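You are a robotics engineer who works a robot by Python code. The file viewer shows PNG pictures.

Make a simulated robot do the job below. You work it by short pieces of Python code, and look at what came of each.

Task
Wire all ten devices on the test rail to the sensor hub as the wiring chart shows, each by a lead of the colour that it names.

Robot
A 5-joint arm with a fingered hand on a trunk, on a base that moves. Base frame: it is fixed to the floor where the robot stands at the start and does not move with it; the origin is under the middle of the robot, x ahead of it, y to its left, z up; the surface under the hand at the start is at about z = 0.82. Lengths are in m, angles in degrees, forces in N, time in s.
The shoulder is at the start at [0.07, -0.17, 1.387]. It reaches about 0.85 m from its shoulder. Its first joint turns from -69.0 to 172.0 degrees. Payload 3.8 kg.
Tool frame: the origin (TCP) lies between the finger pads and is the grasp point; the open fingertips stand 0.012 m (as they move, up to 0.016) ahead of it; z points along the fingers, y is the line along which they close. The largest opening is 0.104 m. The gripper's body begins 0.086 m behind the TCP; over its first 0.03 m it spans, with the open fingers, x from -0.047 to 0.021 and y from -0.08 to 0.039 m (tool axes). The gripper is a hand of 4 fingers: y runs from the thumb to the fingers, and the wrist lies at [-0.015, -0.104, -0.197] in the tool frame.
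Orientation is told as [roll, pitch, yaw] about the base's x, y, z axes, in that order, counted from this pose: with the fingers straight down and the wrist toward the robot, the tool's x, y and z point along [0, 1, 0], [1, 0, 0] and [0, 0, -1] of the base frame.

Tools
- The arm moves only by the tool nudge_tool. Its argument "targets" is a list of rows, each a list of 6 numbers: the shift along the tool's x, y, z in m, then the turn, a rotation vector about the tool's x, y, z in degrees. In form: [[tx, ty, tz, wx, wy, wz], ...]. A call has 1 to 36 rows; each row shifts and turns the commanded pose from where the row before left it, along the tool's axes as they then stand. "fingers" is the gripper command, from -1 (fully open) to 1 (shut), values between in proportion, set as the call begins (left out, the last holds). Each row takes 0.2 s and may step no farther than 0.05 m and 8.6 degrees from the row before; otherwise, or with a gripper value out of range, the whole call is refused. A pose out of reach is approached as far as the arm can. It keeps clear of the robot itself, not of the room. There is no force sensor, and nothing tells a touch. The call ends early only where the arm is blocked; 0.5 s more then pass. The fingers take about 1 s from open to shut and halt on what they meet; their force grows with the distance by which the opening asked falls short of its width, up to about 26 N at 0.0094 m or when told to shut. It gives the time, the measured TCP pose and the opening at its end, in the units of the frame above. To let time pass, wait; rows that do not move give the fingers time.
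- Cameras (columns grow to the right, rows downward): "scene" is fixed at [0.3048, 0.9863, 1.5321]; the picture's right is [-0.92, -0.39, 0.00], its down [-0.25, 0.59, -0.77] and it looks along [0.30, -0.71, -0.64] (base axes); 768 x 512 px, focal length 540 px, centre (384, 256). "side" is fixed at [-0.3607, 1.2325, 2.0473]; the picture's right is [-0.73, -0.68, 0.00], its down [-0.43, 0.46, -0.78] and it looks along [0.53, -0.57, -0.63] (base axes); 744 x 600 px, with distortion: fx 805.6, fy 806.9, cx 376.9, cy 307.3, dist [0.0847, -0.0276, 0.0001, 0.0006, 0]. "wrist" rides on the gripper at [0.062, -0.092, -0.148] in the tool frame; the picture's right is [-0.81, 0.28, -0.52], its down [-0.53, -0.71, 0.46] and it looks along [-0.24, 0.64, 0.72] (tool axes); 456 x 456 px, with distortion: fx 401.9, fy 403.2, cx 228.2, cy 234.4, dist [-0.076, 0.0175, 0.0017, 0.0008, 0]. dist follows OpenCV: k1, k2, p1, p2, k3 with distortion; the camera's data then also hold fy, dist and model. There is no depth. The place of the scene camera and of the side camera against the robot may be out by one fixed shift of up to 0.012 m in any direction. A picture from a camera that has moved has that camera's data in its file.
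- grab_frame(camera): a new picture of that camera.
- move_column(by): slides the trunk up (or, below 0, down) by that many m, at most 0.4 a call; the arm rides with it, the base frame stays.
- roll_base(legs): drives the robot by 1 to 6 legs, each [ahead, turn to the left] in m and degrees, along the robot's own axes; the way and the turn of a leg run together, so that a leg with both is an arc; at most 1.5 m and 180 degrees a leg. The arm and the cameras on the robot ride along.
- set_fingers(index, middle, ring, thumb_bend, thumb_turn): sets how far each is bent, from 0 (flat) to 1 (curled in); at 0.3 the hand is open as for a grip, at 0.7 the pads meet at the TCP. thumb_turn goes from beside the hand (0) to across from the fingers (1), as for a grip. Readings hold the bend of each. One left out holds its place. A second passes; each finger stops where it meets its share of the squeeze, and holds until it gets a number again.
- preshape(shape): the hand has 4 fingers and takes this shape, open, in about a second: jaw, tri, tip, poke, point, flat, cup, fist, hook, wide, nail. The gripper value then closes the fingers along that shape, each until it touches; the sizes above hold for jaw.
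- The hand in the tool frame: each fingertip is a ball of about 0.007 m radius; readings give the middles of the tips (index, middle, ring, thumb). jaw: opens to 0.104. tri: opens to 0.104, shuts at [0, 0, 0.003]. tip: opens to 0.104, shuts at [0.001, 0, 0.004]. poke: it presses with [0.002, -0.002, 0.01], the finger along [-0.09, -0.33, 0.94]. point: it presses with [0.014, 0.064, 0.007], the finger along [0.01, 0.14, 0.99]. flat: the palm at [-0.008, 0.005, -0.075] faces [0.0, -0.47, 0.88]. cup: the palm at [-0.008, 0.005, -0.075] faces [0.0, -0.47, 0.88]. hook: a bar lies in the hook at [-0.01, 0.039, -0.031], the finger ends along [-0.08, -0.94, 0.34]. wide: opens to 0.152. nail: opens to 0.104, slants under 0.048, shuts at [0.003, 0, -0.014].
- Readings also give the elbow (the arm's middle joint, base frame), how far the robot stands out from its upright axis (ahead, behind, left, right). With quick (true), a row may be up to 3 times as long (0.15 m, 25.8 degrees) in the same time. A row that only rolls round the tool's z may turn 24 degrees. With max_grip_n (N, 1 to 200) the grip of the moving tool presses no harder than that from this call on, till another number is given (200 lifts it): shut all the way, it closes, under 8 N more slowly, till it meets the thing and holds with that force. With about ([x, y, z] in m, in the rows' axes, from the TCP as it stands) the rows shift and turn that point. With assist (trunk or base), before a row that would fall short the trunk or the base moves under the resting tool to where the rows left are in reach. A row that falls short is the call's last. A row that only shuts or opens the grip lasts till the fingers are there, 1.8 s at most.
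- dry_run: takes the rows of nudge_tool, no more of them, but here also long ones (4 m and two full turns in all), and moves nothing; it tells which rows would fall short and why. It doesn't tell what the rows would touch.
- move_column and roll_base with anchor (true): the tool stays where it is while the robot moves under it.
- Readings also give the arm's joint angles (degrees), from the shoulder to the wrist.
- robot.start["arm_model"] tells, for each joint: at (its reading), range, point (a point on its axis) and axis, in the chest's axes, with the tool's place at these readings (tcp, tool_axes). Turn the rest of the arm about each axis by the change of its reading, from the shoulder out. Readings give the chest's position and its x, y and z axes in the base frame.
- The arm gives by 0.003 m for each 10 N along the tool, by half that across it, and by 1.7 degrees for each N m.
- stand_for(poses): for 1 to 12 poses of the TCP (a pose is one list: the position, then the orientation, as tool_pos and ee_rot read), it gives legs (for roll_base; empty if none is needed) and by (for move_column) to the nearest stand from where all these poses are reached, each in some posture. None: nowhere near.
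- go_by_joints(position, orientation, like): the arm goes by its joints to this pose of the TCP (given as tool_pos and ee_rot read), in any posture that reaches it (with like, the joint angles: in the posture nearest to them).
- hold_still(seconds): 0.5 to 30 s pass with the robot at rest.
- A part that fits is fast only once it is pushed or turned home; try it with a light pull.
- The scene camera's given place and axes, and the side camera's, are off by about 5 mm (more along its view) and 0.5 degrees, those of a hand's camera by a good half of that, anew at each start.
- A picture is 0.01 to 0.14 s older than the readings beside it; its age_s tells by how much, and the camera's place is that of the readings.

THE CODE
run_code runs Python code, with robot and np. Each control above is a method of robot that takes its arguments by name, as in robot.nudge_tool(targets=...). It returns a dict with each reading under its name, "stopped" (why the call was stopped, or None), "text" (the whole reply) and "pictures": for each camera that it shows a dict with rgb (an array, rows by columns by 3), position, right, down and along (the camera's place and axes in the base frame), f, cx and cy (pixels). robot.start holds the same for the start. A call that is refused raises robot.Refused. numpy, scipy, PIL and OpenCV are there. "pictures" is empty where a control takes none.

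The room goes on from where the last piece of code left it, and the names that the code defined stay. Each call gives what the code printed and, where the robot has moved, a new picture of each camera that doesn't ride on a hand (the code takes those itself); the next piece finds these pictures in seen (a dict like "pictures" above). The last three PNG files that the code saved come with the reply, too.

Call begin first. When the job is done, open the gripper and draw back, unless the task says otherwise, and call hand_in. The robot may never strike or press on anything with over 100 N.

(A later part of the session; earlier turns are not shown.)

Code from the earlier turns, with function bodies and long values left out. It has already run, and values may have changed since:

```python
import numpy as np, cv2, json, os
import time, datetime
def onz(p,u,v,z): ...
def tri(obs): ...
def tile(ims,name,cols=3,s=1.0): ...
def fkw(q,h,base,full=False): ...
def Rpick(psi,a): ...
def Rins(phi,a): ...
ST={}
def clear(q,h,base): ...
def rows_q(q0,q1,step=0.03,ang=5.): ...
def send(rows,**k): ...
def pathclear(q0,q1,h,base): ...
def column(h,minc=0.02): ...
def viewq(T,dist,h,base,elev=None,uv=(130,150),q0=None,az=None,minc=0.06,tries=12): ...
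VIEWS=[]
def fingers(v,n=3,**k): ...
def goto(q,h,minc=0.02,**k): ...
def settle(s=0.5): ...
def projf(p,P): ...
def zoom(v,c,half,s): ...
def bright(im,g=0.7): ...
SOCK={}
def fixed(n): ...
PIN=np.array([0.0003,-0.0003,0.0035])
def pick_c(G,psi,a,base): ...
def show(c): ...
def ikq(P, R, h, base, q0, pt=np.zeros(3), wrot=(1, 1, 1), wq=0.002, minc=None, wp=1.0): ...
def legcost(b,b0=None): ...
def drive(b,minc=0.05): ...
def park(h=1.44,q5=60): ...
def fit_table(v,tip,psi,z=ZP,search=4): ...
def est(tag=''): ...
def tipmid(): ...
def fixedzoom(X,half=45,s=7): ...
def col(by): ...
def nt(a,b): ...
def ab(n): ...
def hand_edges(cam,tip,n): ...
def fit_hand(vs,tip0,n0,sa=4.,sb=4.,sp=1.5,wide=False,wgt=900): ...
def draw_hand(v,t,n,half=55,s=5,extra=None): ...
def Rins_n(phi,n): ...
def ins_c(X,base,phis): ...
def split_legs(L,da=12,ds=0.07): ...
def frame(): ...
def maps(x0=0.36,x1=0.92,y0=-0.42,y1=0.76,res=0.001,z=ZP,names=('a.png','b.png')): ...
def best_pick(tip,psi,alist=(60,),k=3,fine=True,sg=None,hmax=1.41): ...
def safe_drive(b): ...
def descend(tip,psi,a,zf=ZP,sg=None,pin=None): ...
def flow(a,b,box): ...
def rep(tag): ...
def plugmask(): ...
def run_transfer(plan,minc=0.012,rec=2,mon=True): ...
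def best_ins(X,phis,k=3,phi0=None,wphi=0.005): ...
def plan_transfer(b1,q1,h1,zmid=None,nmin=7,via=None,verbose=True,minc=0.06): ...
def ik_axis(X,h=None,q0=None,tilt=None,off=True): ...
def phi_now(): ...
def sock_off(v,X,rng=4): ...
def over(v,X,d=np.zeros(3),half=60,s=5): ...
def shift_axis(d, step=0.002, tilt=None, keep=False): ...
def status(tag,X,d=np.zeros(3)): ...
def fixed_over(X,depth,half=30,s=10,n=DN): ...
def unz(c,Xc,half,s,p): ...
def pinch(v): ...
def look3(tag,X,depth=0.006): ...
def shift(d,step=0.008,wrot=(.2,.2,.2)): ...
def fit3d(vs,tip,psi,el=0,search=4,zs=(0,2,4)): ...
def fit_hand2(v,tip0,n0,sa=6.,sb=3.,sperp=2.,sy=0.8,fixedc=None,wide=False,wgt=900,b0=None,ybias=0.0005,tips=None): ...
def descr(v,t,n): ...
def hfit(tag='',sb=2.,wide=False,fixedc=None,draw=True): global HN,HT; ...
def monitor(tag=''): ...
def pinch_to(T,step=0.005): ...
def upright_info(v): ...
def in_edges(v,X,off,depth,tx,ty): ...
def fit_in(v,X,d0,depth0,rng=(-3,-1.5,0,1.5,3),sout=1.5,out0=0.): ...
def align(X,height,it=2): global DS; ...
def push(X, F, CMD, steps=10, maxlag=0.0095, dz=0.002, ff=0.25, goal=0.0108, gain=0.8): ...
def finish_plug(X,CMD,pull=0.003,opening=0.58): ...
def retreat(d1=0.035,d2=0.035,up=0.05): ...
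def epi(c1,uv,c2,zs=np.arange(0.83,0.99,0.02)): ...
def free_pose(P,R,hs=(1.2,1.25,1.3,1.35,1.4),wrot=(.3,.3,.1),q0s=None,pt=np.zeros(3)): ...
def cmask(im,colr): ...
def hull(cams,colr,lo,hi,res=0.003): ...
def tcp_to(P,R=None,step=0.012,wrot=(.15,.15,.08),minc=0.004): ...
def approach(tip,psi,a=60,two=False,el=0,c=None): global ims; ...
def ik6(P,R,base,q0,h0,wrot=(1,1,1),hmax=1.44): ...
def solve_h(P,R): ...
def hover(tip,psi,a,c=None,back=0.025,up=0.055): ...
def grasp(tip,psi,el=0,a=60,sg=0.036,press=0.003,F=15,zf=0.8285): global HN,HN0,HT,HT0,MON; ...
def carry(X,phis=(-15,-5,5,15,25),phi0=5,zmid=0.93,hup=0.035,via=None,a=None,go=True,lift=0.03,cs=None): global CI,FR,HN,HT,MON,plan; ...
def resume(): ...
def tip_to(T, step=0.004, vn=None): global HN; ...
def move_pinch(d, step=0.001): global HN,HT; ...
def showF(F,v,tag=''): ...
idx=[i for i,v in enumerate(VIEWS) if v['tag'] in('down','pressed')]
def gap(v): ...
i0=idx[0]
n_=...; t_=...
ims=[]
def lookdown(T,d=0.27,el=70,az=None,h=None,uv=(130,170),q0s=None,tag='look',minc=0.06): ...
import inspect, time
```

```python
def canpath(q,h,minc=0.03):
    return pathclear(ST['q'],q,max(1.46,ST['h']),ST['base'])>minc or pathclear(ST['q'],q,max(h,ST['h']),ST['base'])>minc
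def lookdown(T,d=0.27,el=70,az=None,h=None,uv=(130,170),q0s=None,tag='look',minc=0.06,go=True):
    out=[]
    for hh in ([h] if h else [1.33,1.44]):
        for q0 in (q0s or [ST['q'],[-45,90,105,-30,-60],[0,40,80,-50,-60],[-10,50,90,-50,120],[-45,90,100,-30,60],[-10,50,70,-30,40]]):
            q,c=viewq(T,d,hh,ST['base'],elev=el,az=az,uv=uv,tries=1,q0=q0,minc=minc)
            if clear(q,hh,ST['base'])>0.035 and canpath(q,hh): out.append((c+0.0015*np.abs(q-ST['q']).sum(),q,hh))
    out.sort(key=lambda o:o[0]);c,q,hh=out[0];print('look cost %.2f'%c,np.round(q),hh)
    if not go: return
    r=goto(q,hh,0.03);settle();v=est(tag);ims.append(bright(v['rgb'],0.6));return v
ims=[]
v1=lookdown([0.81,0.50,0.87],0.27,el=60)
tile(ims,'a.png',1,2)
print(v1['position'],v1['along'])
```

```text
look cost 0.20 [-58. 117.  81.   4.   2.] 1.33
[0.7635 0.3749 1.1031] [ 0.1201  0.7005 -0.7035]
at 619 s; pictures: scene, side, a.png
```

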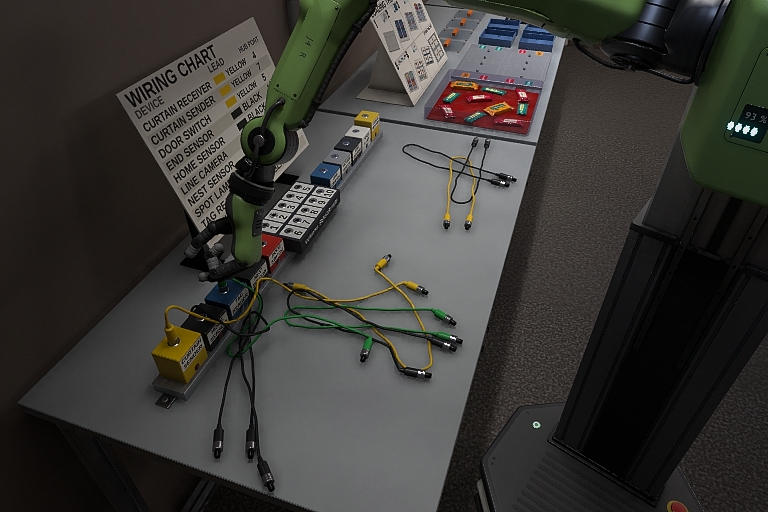

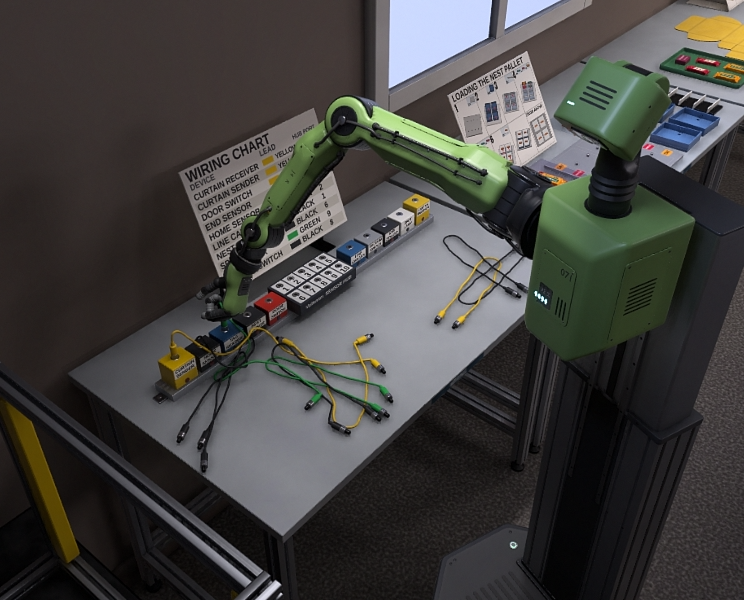

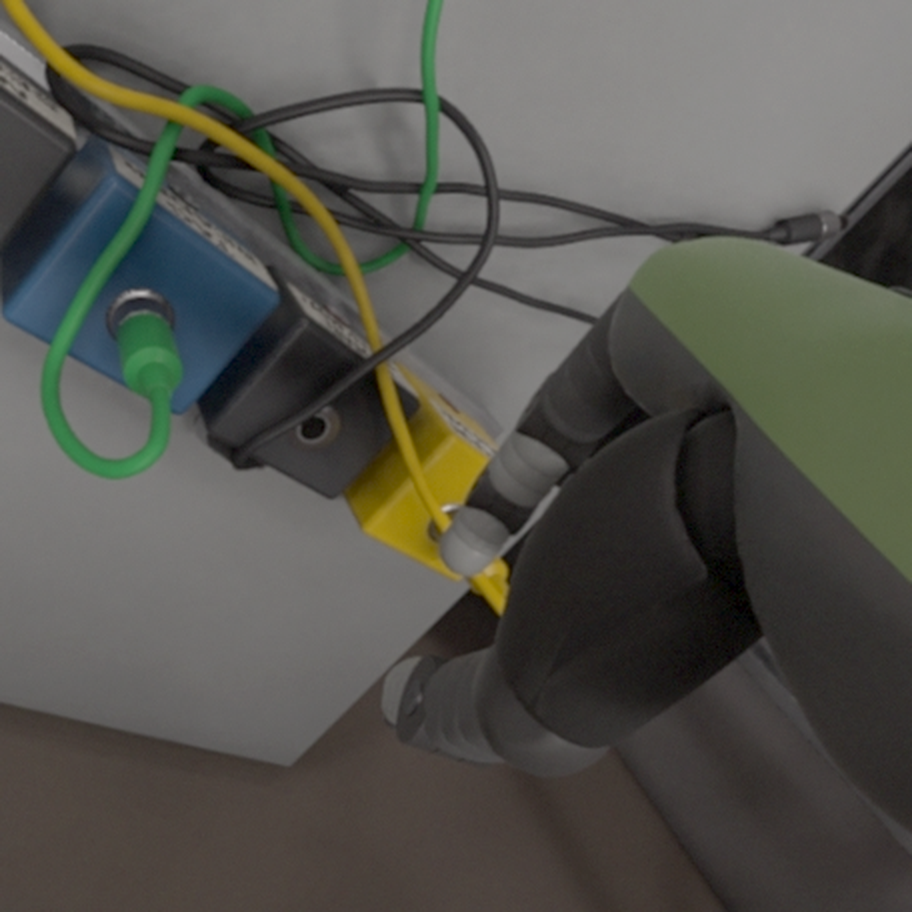

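```python
v2=lookdown([0.82,0.50,0.88],0.25,el=55,az=0,h=1.33)
tile([ims[-1]],'a.png',1,2)
print(v2['position'],v2['along'])
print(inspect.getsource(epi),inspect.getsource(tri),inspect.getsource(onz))
```

```text
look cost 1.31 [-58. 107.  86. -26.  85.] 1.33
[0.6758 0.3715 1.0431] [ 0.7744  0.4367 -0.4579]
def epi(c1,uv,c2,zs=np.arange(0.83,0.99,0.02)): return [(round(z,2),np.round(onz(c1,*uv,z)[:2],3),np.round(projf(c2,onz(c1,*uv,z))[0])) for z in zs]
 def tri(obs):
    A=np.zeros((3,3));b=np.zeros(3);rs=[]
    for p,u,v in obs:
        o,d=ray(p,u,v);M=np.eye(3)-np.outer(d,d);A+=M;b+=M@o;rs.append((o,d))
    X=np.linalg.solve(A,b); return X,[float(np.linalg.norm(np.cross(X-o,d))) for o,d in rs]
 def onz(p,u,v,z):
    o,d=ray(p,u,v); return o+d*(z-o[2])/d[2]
at 624 s; pictures: scene, side, a.png
```

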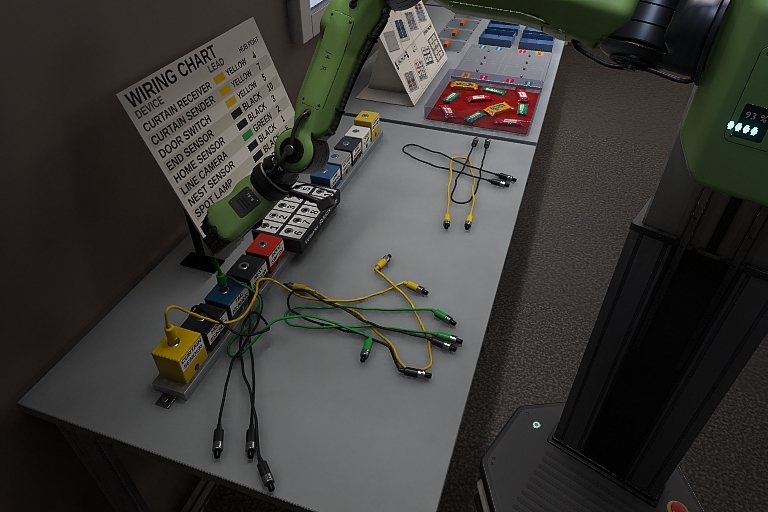

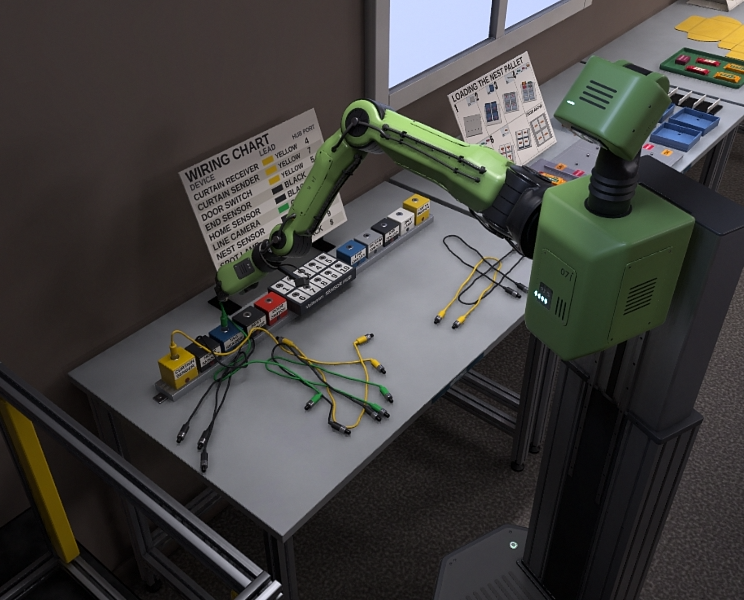

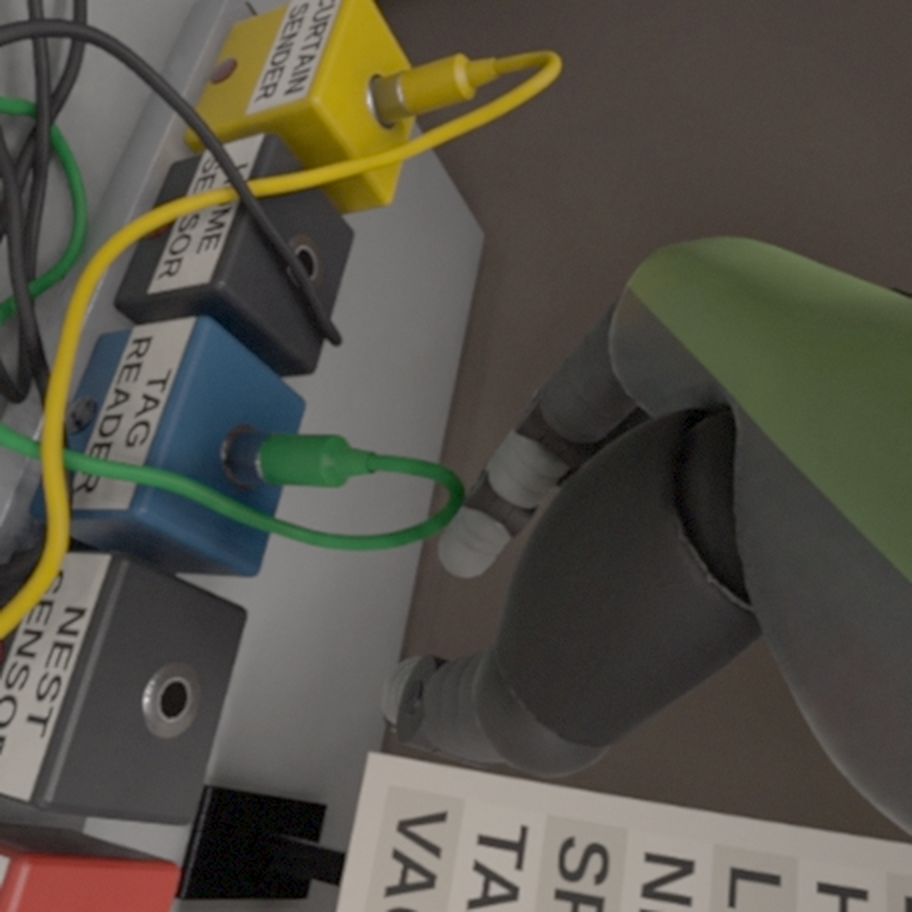

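```python
def tri_poly(va,pa,vb,pb):
    pb=np.array(pb,float);pbd=np.vstack([np.linspace(pb[i],pb[i+1],30) for i in range(len(pb)-1)]);out=[]
    for u in pa:
        c=[tri([(va,u[0],u[1]),(vb,w[0],w[1])]) for w in pbd];i=np.argmin([x[1][0] for x in c]);out.append(c[i][0]);print(np.round(u),np.round(c[i][0],4),np.round(c[i][1][0]*1000,1),i)
    return np.array(out)
pa=np.array([(240,460),(270,435),(300,413),(340,383),(375,357),(410,335),(440,310),(480,255),(492,200),(475,140)])/2
pb=np.array([(337,340),(295,270),(243,190),(190,115),(130,55),(60,27),(0,35)])/2
CB=tri_poly(v1,pa,v2,pb)
pa=np.array([(440,520),(410,450),(378,357),(345,250),(300,185),(200,120),(100,90)])/2
pb=np.array([(555,65),(500,110),(400,155),(243,190),(150,220),(90,280),(60,400),(55,560),(0,630)])/2
CY=tri_poly(v1,pa,v2,pb)
print(SOCK['home'],SOCK['tag'],SOCK['sender'])
```

```text
[120. 230.] [0.8448 0.5192 0.8852] 0.1 2
[135. 218.] [0.831  0.519  0.8879] 0.0 13
[150. 206.] [0.8188 0.5205 0.8888] 0.0 25
[170. 192.] [0.8029 0.5235 0.8886] 0.0 42
[188. 178.] [0.7891 0.5267 0.8876] 0.1 57
[205. 168.] [0.7764 0.5339 0.8824] 0.0 76
[220. 155.] [0.7635 0.5369 0.88  ] 0.0 94
[240. 128.] [0.7419 0.5289 0.8849] 0.0 121
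[246. 100.] [0.7344 0.4921 0.9234] 0.0 104
[238.  70.] [0.7355 0.457  0.9578] 0.0 63
[220. 260.] [0.8091 0.5588 0.9301] 0.1 50
[205. 225.] [0.8015 0.5459 0.9103] 0.1 69
[189. 178.] [0.7887 0.529  0.8856] 0.1 89
[172. 125.] [0.7719 0.4989 0.8746] 0.1 127
[150.  92.] [0.7678 0.4735 0.875 ] 0.2 155
[100.  60.] [0.7742 0.4404 0.8788] 0.2 185
[50. 45.] [0.7862 0.4184 0.8773] 0.1 205
[0.8199 0.5281 0.885 ] [0.8244 0.4603 0.885 ] [0.8154 0.5958 0.898 ]
at 624 s; pictures: none, as the robot has not moved
```

```python
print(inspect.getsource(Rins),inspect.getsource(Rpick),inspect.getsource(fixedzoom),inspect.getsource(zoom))
sc=fixed('scene');sd=fixed('side')
o=[]
for c in (sc,sd):
    im,m=zoom(c,projf(c,np.array([0.77,0.52,0.87]))[0],55,5);im=bright(im,0.6)
    for p_ in m(projf(c,CB[:8])): cv2.circle(im,(int(p_[0]),int(p_[1])),3,(255,0,255),-1)
    o.append(im)
o.append(cv2.resize(bright(v1['rgb'][0:200,60:260],0.6),(550,550),interpolation=cv2.INTER_CUBIC))
tile(o,'a.png',3)
T=np.array([0.757,0.534,0.880])
for a in (0,15,30,45):
    for ph in (-10,10,30):
        r=free_pose(T,Rins(ph,a),pt=PIN,hs=(1.2,1.27,1.34))[0];print(a,ph,'%.1f'%r[0],r[1],np.round(r[2]),np.round(r[4]),'%.3f'%clear(r[2],r[1],ST['base']))
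```

```text
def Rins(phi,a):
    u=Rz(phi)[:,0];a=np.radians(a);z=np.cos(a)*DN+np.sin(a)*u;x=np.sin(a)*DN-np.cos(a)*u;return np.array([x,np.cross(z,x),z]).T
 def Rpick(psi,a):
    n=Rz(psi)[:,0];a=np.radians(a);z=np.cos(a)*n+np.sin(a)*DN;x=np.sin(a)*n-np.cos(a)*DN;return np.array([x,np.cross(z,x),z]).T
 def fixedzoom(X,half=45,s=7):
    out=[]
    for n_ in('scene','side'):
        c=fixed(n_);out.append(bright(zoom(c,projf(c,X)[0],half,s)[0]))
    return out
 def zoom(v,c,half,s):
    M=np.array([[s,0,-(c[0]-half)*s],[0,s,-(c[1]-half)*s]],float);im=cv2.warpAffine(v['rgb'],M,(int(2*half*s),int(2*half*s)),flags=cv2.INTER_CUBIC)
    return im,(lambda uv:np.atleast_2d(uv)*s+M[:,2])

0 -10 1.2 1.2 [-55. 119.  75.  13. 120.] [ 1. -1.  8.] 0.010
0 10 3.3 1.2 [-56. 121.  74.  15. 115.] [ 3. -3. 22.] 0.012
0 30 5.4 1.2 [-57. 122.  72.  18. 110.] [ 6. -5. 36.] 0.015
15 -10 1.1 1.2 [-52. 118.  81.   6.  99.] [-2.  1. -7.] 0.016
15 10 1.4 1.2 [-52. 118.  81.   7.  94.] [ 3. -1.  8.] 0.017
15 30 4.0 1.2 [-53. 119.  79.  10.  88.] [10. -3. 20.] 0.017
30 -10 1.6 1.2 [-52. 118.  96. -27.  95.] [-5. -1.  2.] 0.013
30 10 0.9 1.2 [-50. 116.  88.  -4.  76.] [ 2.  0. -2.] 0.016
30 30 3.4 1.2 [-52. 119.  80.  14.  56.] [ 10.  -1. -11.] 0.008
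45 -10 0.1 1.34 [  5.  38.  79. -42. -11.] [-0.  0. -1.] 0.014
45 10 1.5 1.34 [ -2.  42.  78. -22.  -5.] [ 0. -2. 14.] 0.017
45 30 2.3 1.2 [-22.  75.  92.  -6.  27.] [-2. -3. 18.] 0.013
at 624 s; pictures: a.png
```

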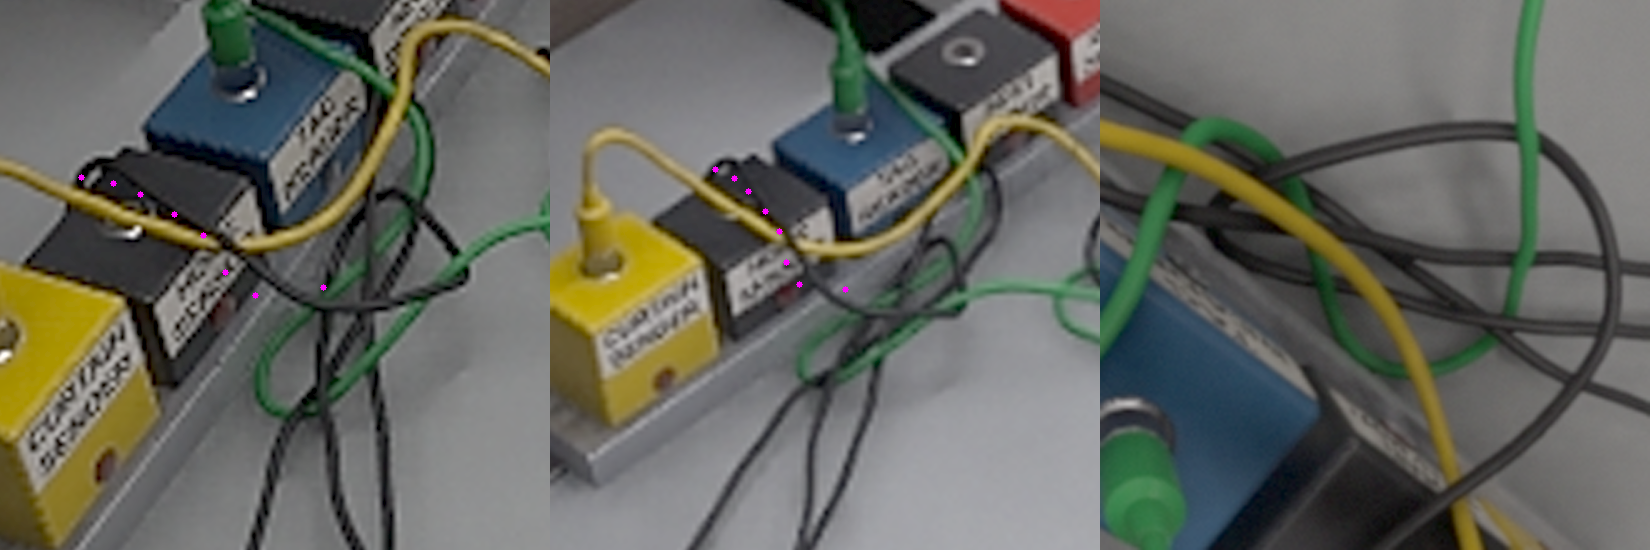

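```python
c0=projf(sc,np.array([0.77,0.52,0.87]))[0]
pb=c0-55+np.array([(95,160),(150,195),(225,243),(270,280),(310,303),(360,308),(420,295),(465,280)])/5
pa=np.array([(270,435),(300,413),(340,383),(375,357),(410,335),(440,310),(480,255),(492,200),(475,140)])/2
CB=tri_poly(v1,pa,sc,pb)
c0=projf(sd,np.array([0.77,0.52,0.87]))[0]
pb=c0-55+np.array([(720-550,158),(755-550,195),(795-550,245),(820-550,285),(850-550,308),(900-550,315),(962-550,312)])/5
CB2=tri_poly(v1,pa,sd,pb)
```

```text
[135. 218.] [0.8301 0.5171 0.8907] 0.0 12
[150. 206.] [0.8184 0.5195 0.8902] 0.1 25
[170. 192.] [0.8027 0.5228 0.8895] 0.1 40
[188. 178.] [0.7891 0.5256 0.8892] 0.2 51
[205. 168.] [0.7761 0.529  0.8893] 0.1 64
[220. 155.] [0.7634 0.5322 0.8864] 0.1 83
[240. 128.] [0.7416 0.532  0.8806] 0.1 126
[246. 100.] [0.7268 0.5223 0.877 ] 0.1 159
[238.  70.] [0.7185 0.5064 0.8702] 0.0 187
[135. 218.] [0.8306 0.518  0.8896] 0.2 13
[150. 206.] [0.8186 0.5199 0.8899] 0.1 24
[170. 192.] [0.8029 0.5228 0.8897] 0.2 38
[188. 178.] [0.789  0.5256 0.8891] 0.1 49
[205. 168.] [0.7758 0.5287 0.8894] 0.2 59
[220. 155.] [0.7634 0.5317 0.8872] 0.1 75
[240. 128.] [0.7414 0.5319 0.8805] 0.1 111
[246. 100.] [0.7268 0.5223 0.877 ] 0.1 139
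[238.  70.] [0.7187 0.5063 0.8706] 0.1 162
at 624 s; pictures: none, as the robot has not moved
```

```python
T=np.array([0.758,0.532,0.8825]);R=Rins(-10,45)
q,h,e=ik6(T-R@PIN,R,ST['base'],np.array([5,38,79,-42,-11.]),1.34);print(q,h,e)
column(1.46)
goto(q,h+0.05,0.03);settle()
v=est('pre');print(pinch(v),ST['r']['opening'])
def dots(v,P,half=110,s=2.5,c=None):
    im,m=zoom(v,projf(v,pinch(v))[0] if c is None else c,half,s);im=bright(im,0.6)
    for p_ in m(projf(v,np.atleast_2d(P))): cv2.circle(im,(int(p_[0]),int(p_[1])),3,(255,0,255),-1)
    return im
a1=dots(v,CB2)
d=T-pinch(v);print(d)
move_pinch([d[0],d[1],0],0.003);col(d[2]+0.015);settle();v=est();a2=dots(v,CB2)
print(pinch(v))
tile([a1,a2]+[cv2.resize(x,(550,550)) for x in fixedzoom(T)][:1],'a.png',3)
```

```text
[  4.5     39.0717  81.7622 -44.1292  -9.3456] 1.3279026085274166 7.435359933941891e-05
[0.7588 0.5317 0.9336] 0.0247
[-0.0008  0.0003 -0.0511]
[0.7574 0.531  0.8968]
at 635 s; pictures: scene, side, a.png
```

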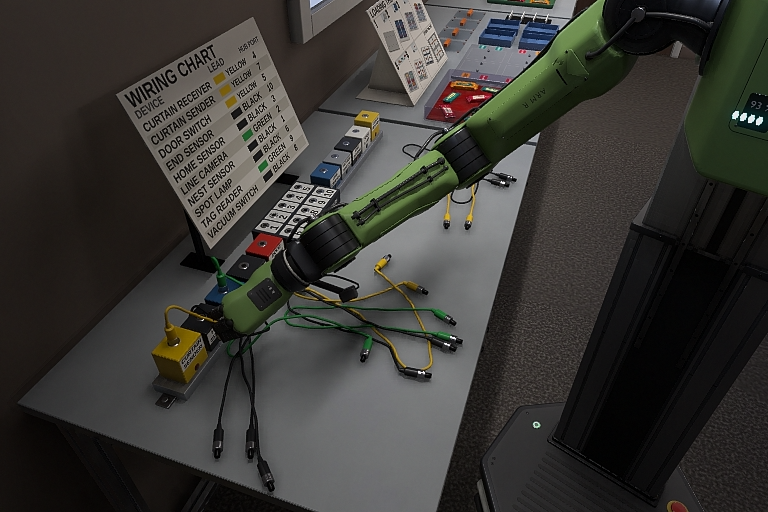

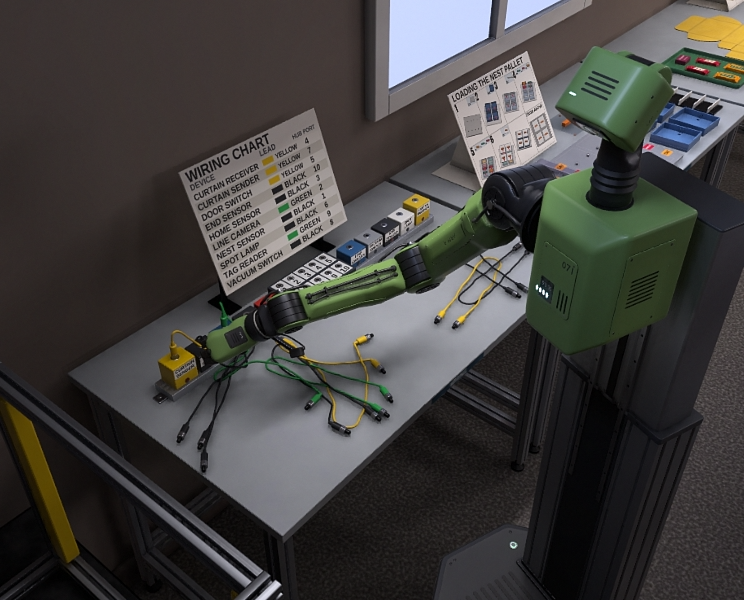

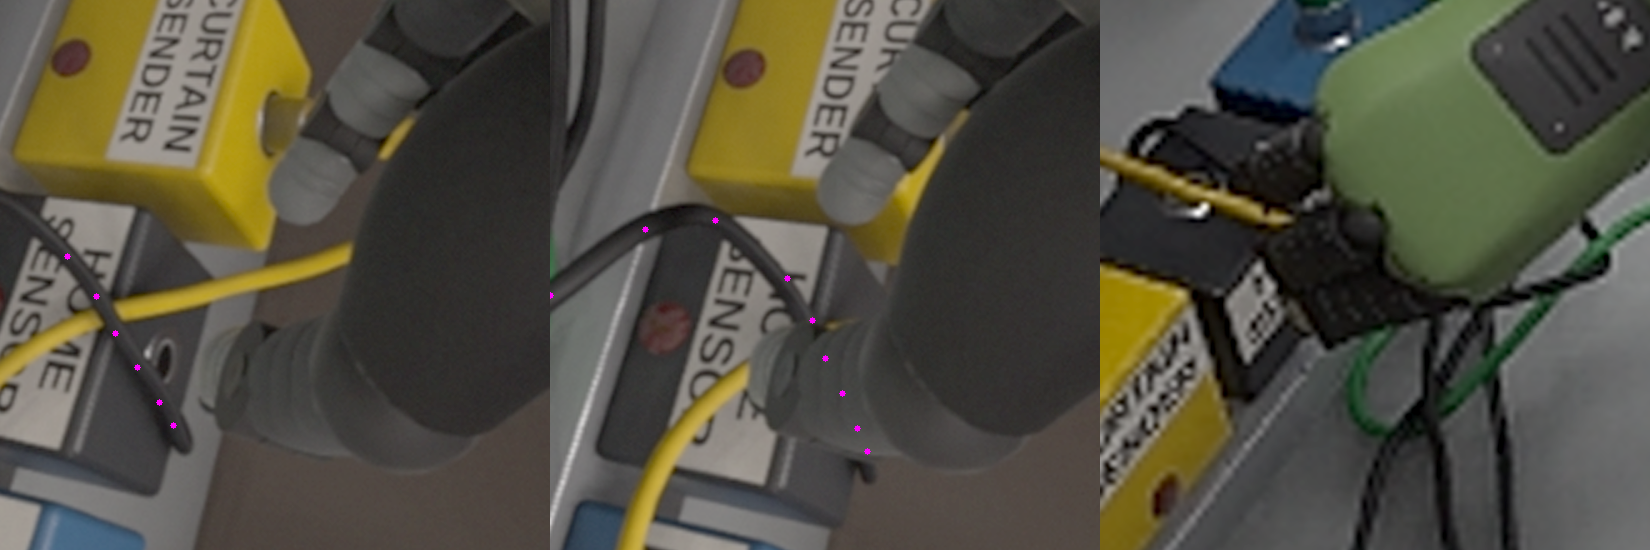

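```python
FR=[];o=[]
col(-0.0135);settle();fingers(1.0,6,max_grip_n=10);settle();v=est();print(ST['r']['opening'],pinch(v));o.append(dots(v,CB2))
col(0.04);settle();v=est();print(ST['r']['opening'],pinch(v));o.append(dots(v,CB2))
o.append(cv2.resize(fixedzoom([0.8,0.53,0.9],60)[0],(550,550)))
tile(o,'a.png',3)
```

```text
0.0 [0.756  0.53   0.8824]
0.0 [0.7562 0.5306 0.9215]
at 641 s; pictures: scene, side, a.png
```

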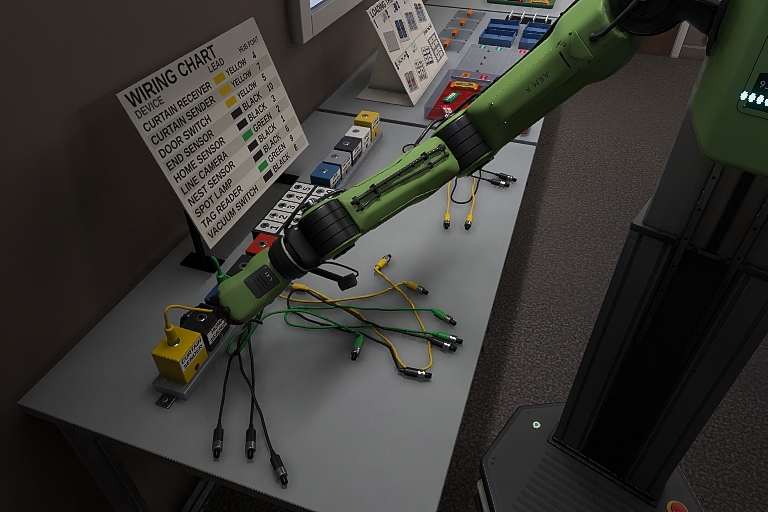

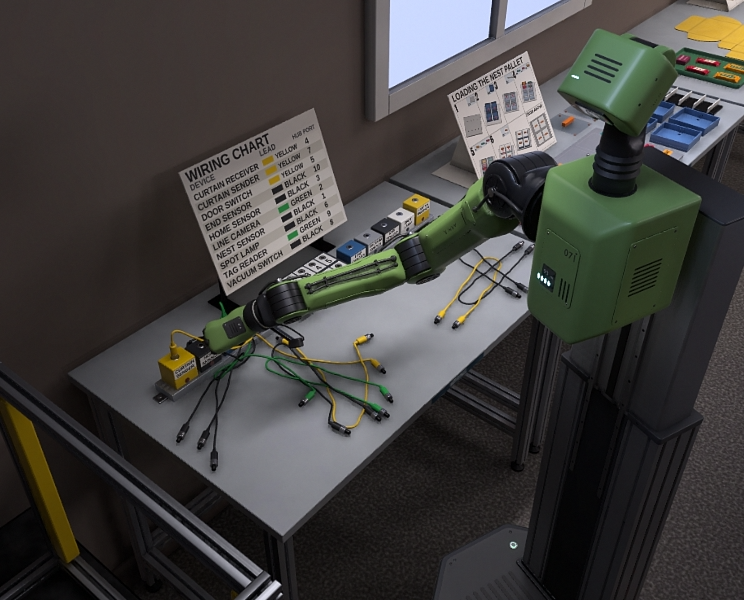

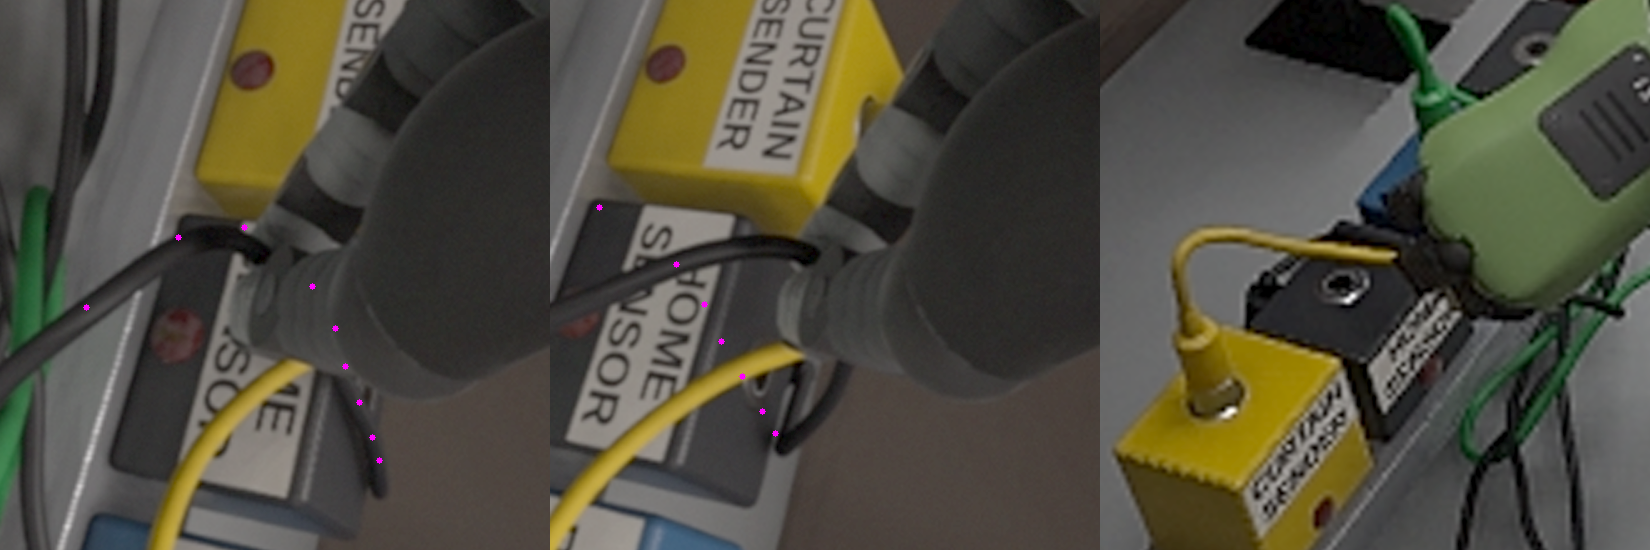

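```python
o=[];o2=[]
def step_pinch(T):
    v=est();d=np.array(T)-pinch(v);n=int(np.linalg.norm(d)/0.02)+1
    for i in range(n):
        dz=min(d[2]/n,1.485-ST['h'])
        if dz>0.002: col(dz)
        else: dz=0
        r=move_pinch([d[0]/n,d[1]/n,d[2]/n-dz],0.004)
        if r['stopped']: raise RuntimeError(r['stopped'])
    settle();v=est();return v
for T in ([0.79,0.528,0.965],[0.81,0.525,1.0],[0.815,0.525,1.03]):
    v=step_pinch(T);print(pinch(v),ST['q'],ST['h']);o.append(cv2.resize(bright(v['rgb'],0.6),(500,500)));o2.append(cv2.resize(fixedzoom([0.78,0.53,0.92],90)[0],(500,500)))
tile(o+o2,'a.png',3)
```

```text
[0.7916 0.5267 0.9651] [  8.7  39.8  74.3 -42.2  -9.2] 1.4118
[0.8104 0.524  0.9991] [ 11.4  40.1  69.9 -41.2  -9.4] 1.4453
[0.815  0.5246 1.0305] [ 12.5  40.   68.3 -40.8  -9.7] 1.476
at 657 s; pictures: scene, side, a.png
```

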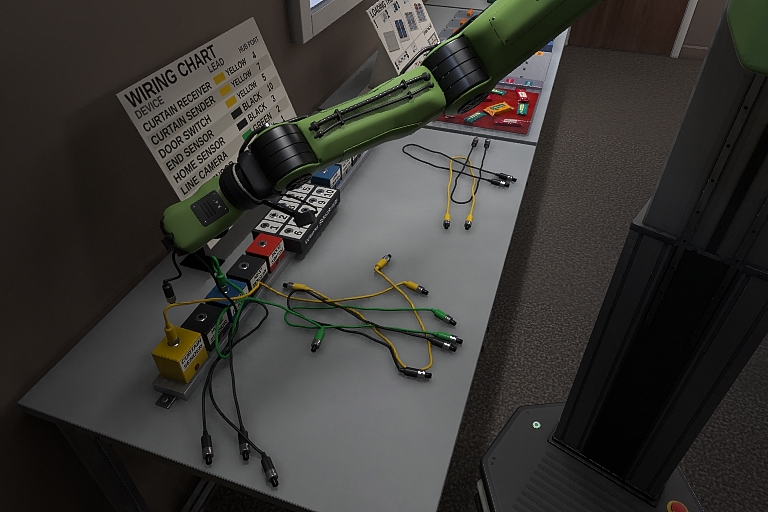

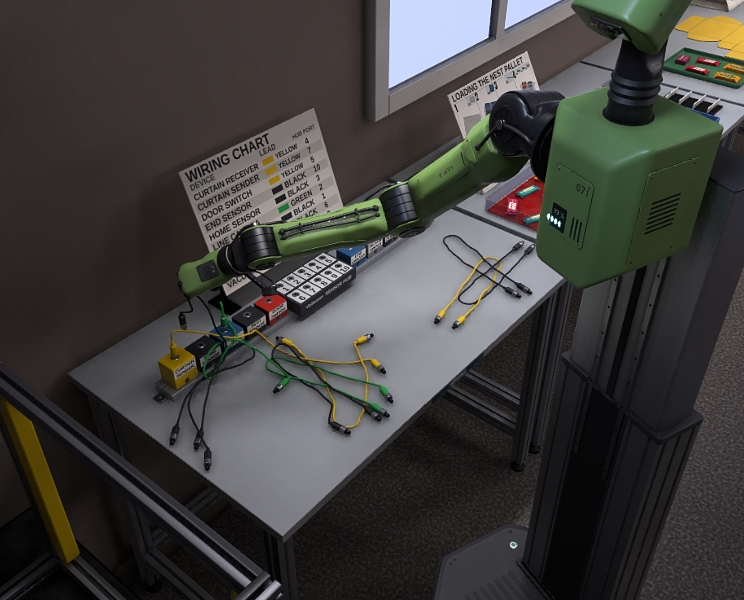

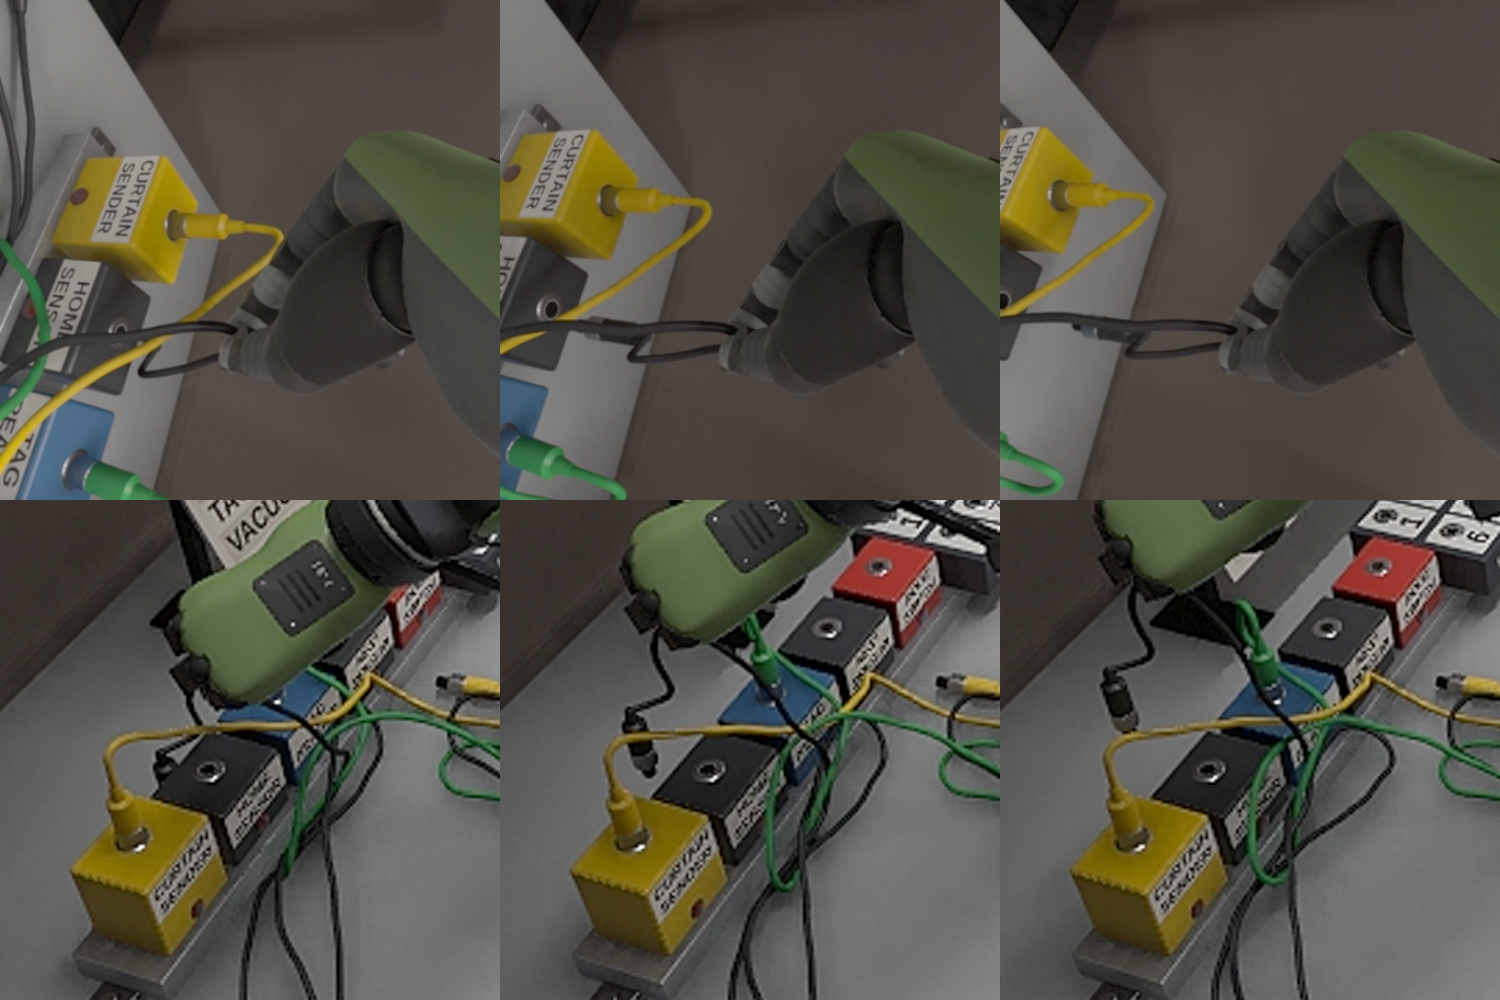

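```python
o=[];o2=[]
def soft_to(T,wrot=(.05,.05,.05),step=0.008,hmin=1.15,hmax=1.485,usecol=True,seg=0.025,minc=0.004):
    v=est();d=np.array(T)-pinch(v);n=int(np.linalg.norm(d)/seg)+1
    for i in range(n):
        dz=float(np.clip(d[2]/n,hmin-ST['h'],hmax-ST['h'])) if usecol else 0
        if abs(dz)>0.002: col(dz)
        else: dz=0
        dd=np.array([d[0]/n,d[1]/n,d[2]/n-dz]);q=ST['q'].copy();P,R=fkw(q,ST['h'],ST['base']);m=tipmid();P=P+R@m;k=int(np.linalg.norm(dd)/step)+1;rows=[]
        if np.linalg.norm(dd)<0.0005: continue
        for j in range(1,k+1):
            qn,ep,er=ikq(P+dd*j/k,R,ST['h'],ST['base'],q,pt=m,wrot=wrot,wq=0.03);assert np.linalg.norm(ep)<3,('reach',ep,qn);assert clear(qn,ST['h'],ST['base'])>minc,'clear';rows+=list(rows_q(q,qn,0.03,3));q=qn
        r=send(rows)
        if r['stopped']: raise RuntimeError(r['stopped'])
    settle();return est()
for T in ([0.78,0.535,1.05],[0.70,0.56,1.03],[0.61,0.59,0.97]):
    v=soft_to(T);print(pinch(v),ST['q'],ST['h']);o.append(cv2.resize(bright(v['rgb'],0.6),(500,500)));o2.append(cv2.resize(fixedzoom([0.70,0.55,0.92],120)[0],(500,500)))
tile(o+o2,'a.png',3)
```

```text
[0.7801 0.5356 1.0506] [  9.7  39.1  77.2 -46.9  -8.7] 1.4857
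[0.6997 0.5592 1.0291] [  6.9  33.6  88.8 -55.2  -9.6] 1.4681
[0.6115 0.5883 0.9707] [  6.1  25.4  98.2 -62.2 -12.7] 1.408
at 683 s; pictures: scene, side, a.png
```

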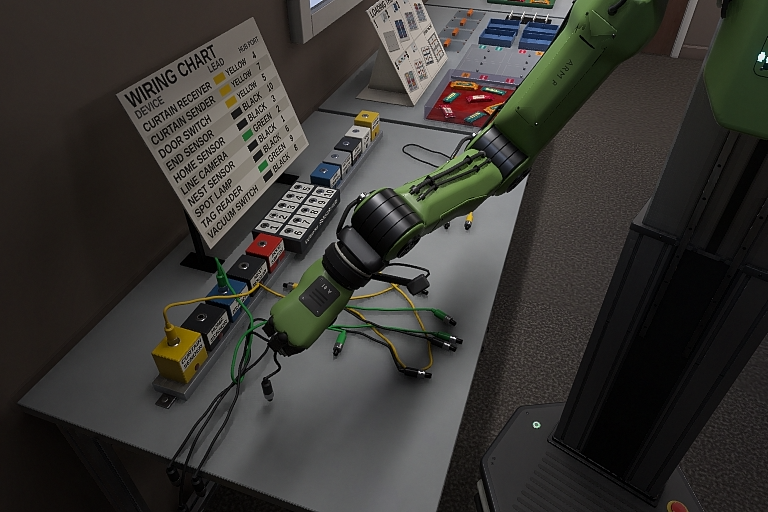

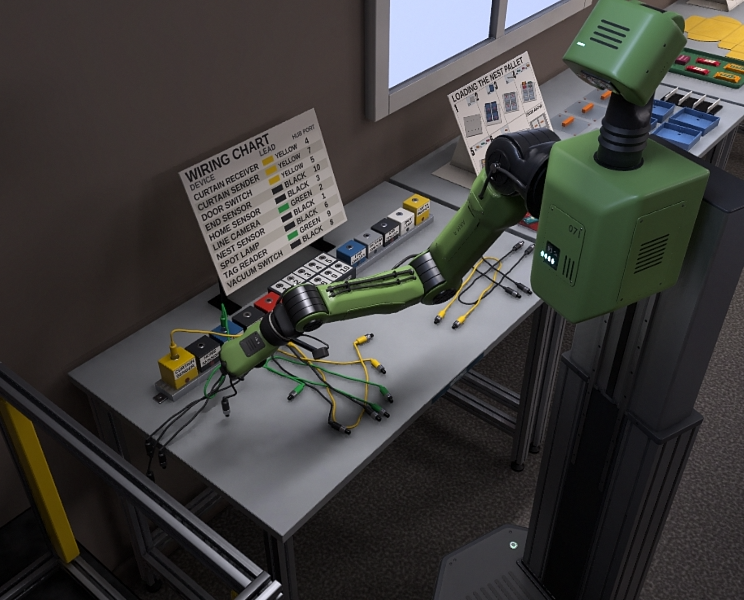

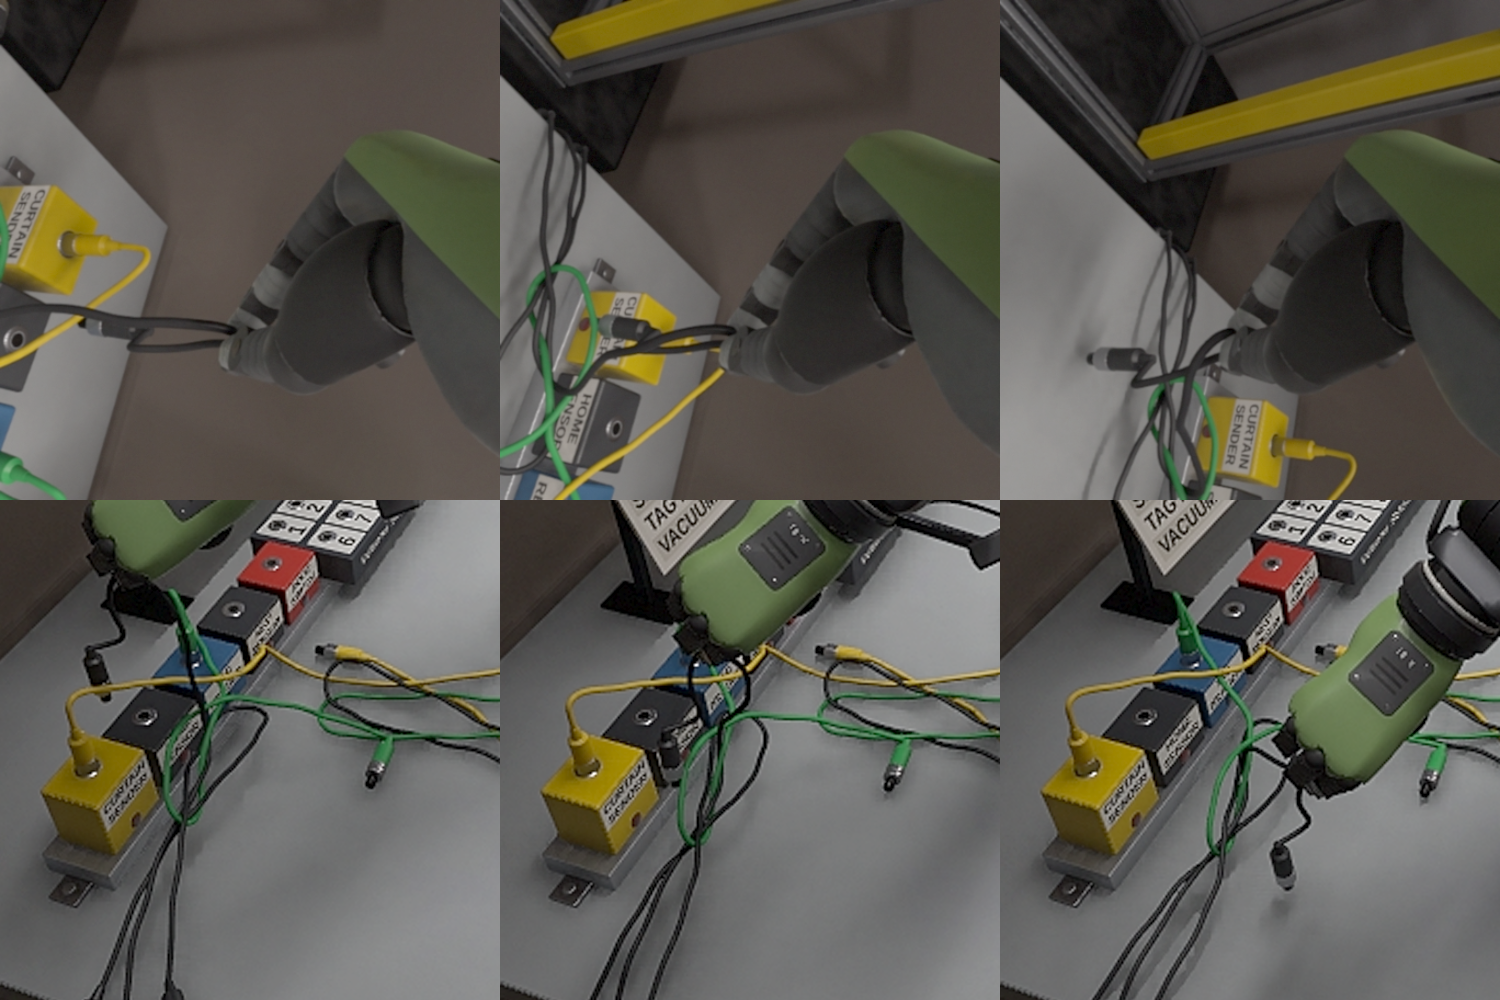

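```python
sc=fixed('scene');sd=fixed('side');v=est()
o=[bright(zoom(sc,(230,410),110,3.5)[0],0.55),bright(zoom(sd,(205,400),85,4.53)[0],0.55)]
tile([cv2.resize(x,(770,770)) for x in o],'a.png',2)
tile([bright(v['rgb'],0.6)],'b.png',1,2)
```

```text
at 685 s; pictures: a.png, b.png
```

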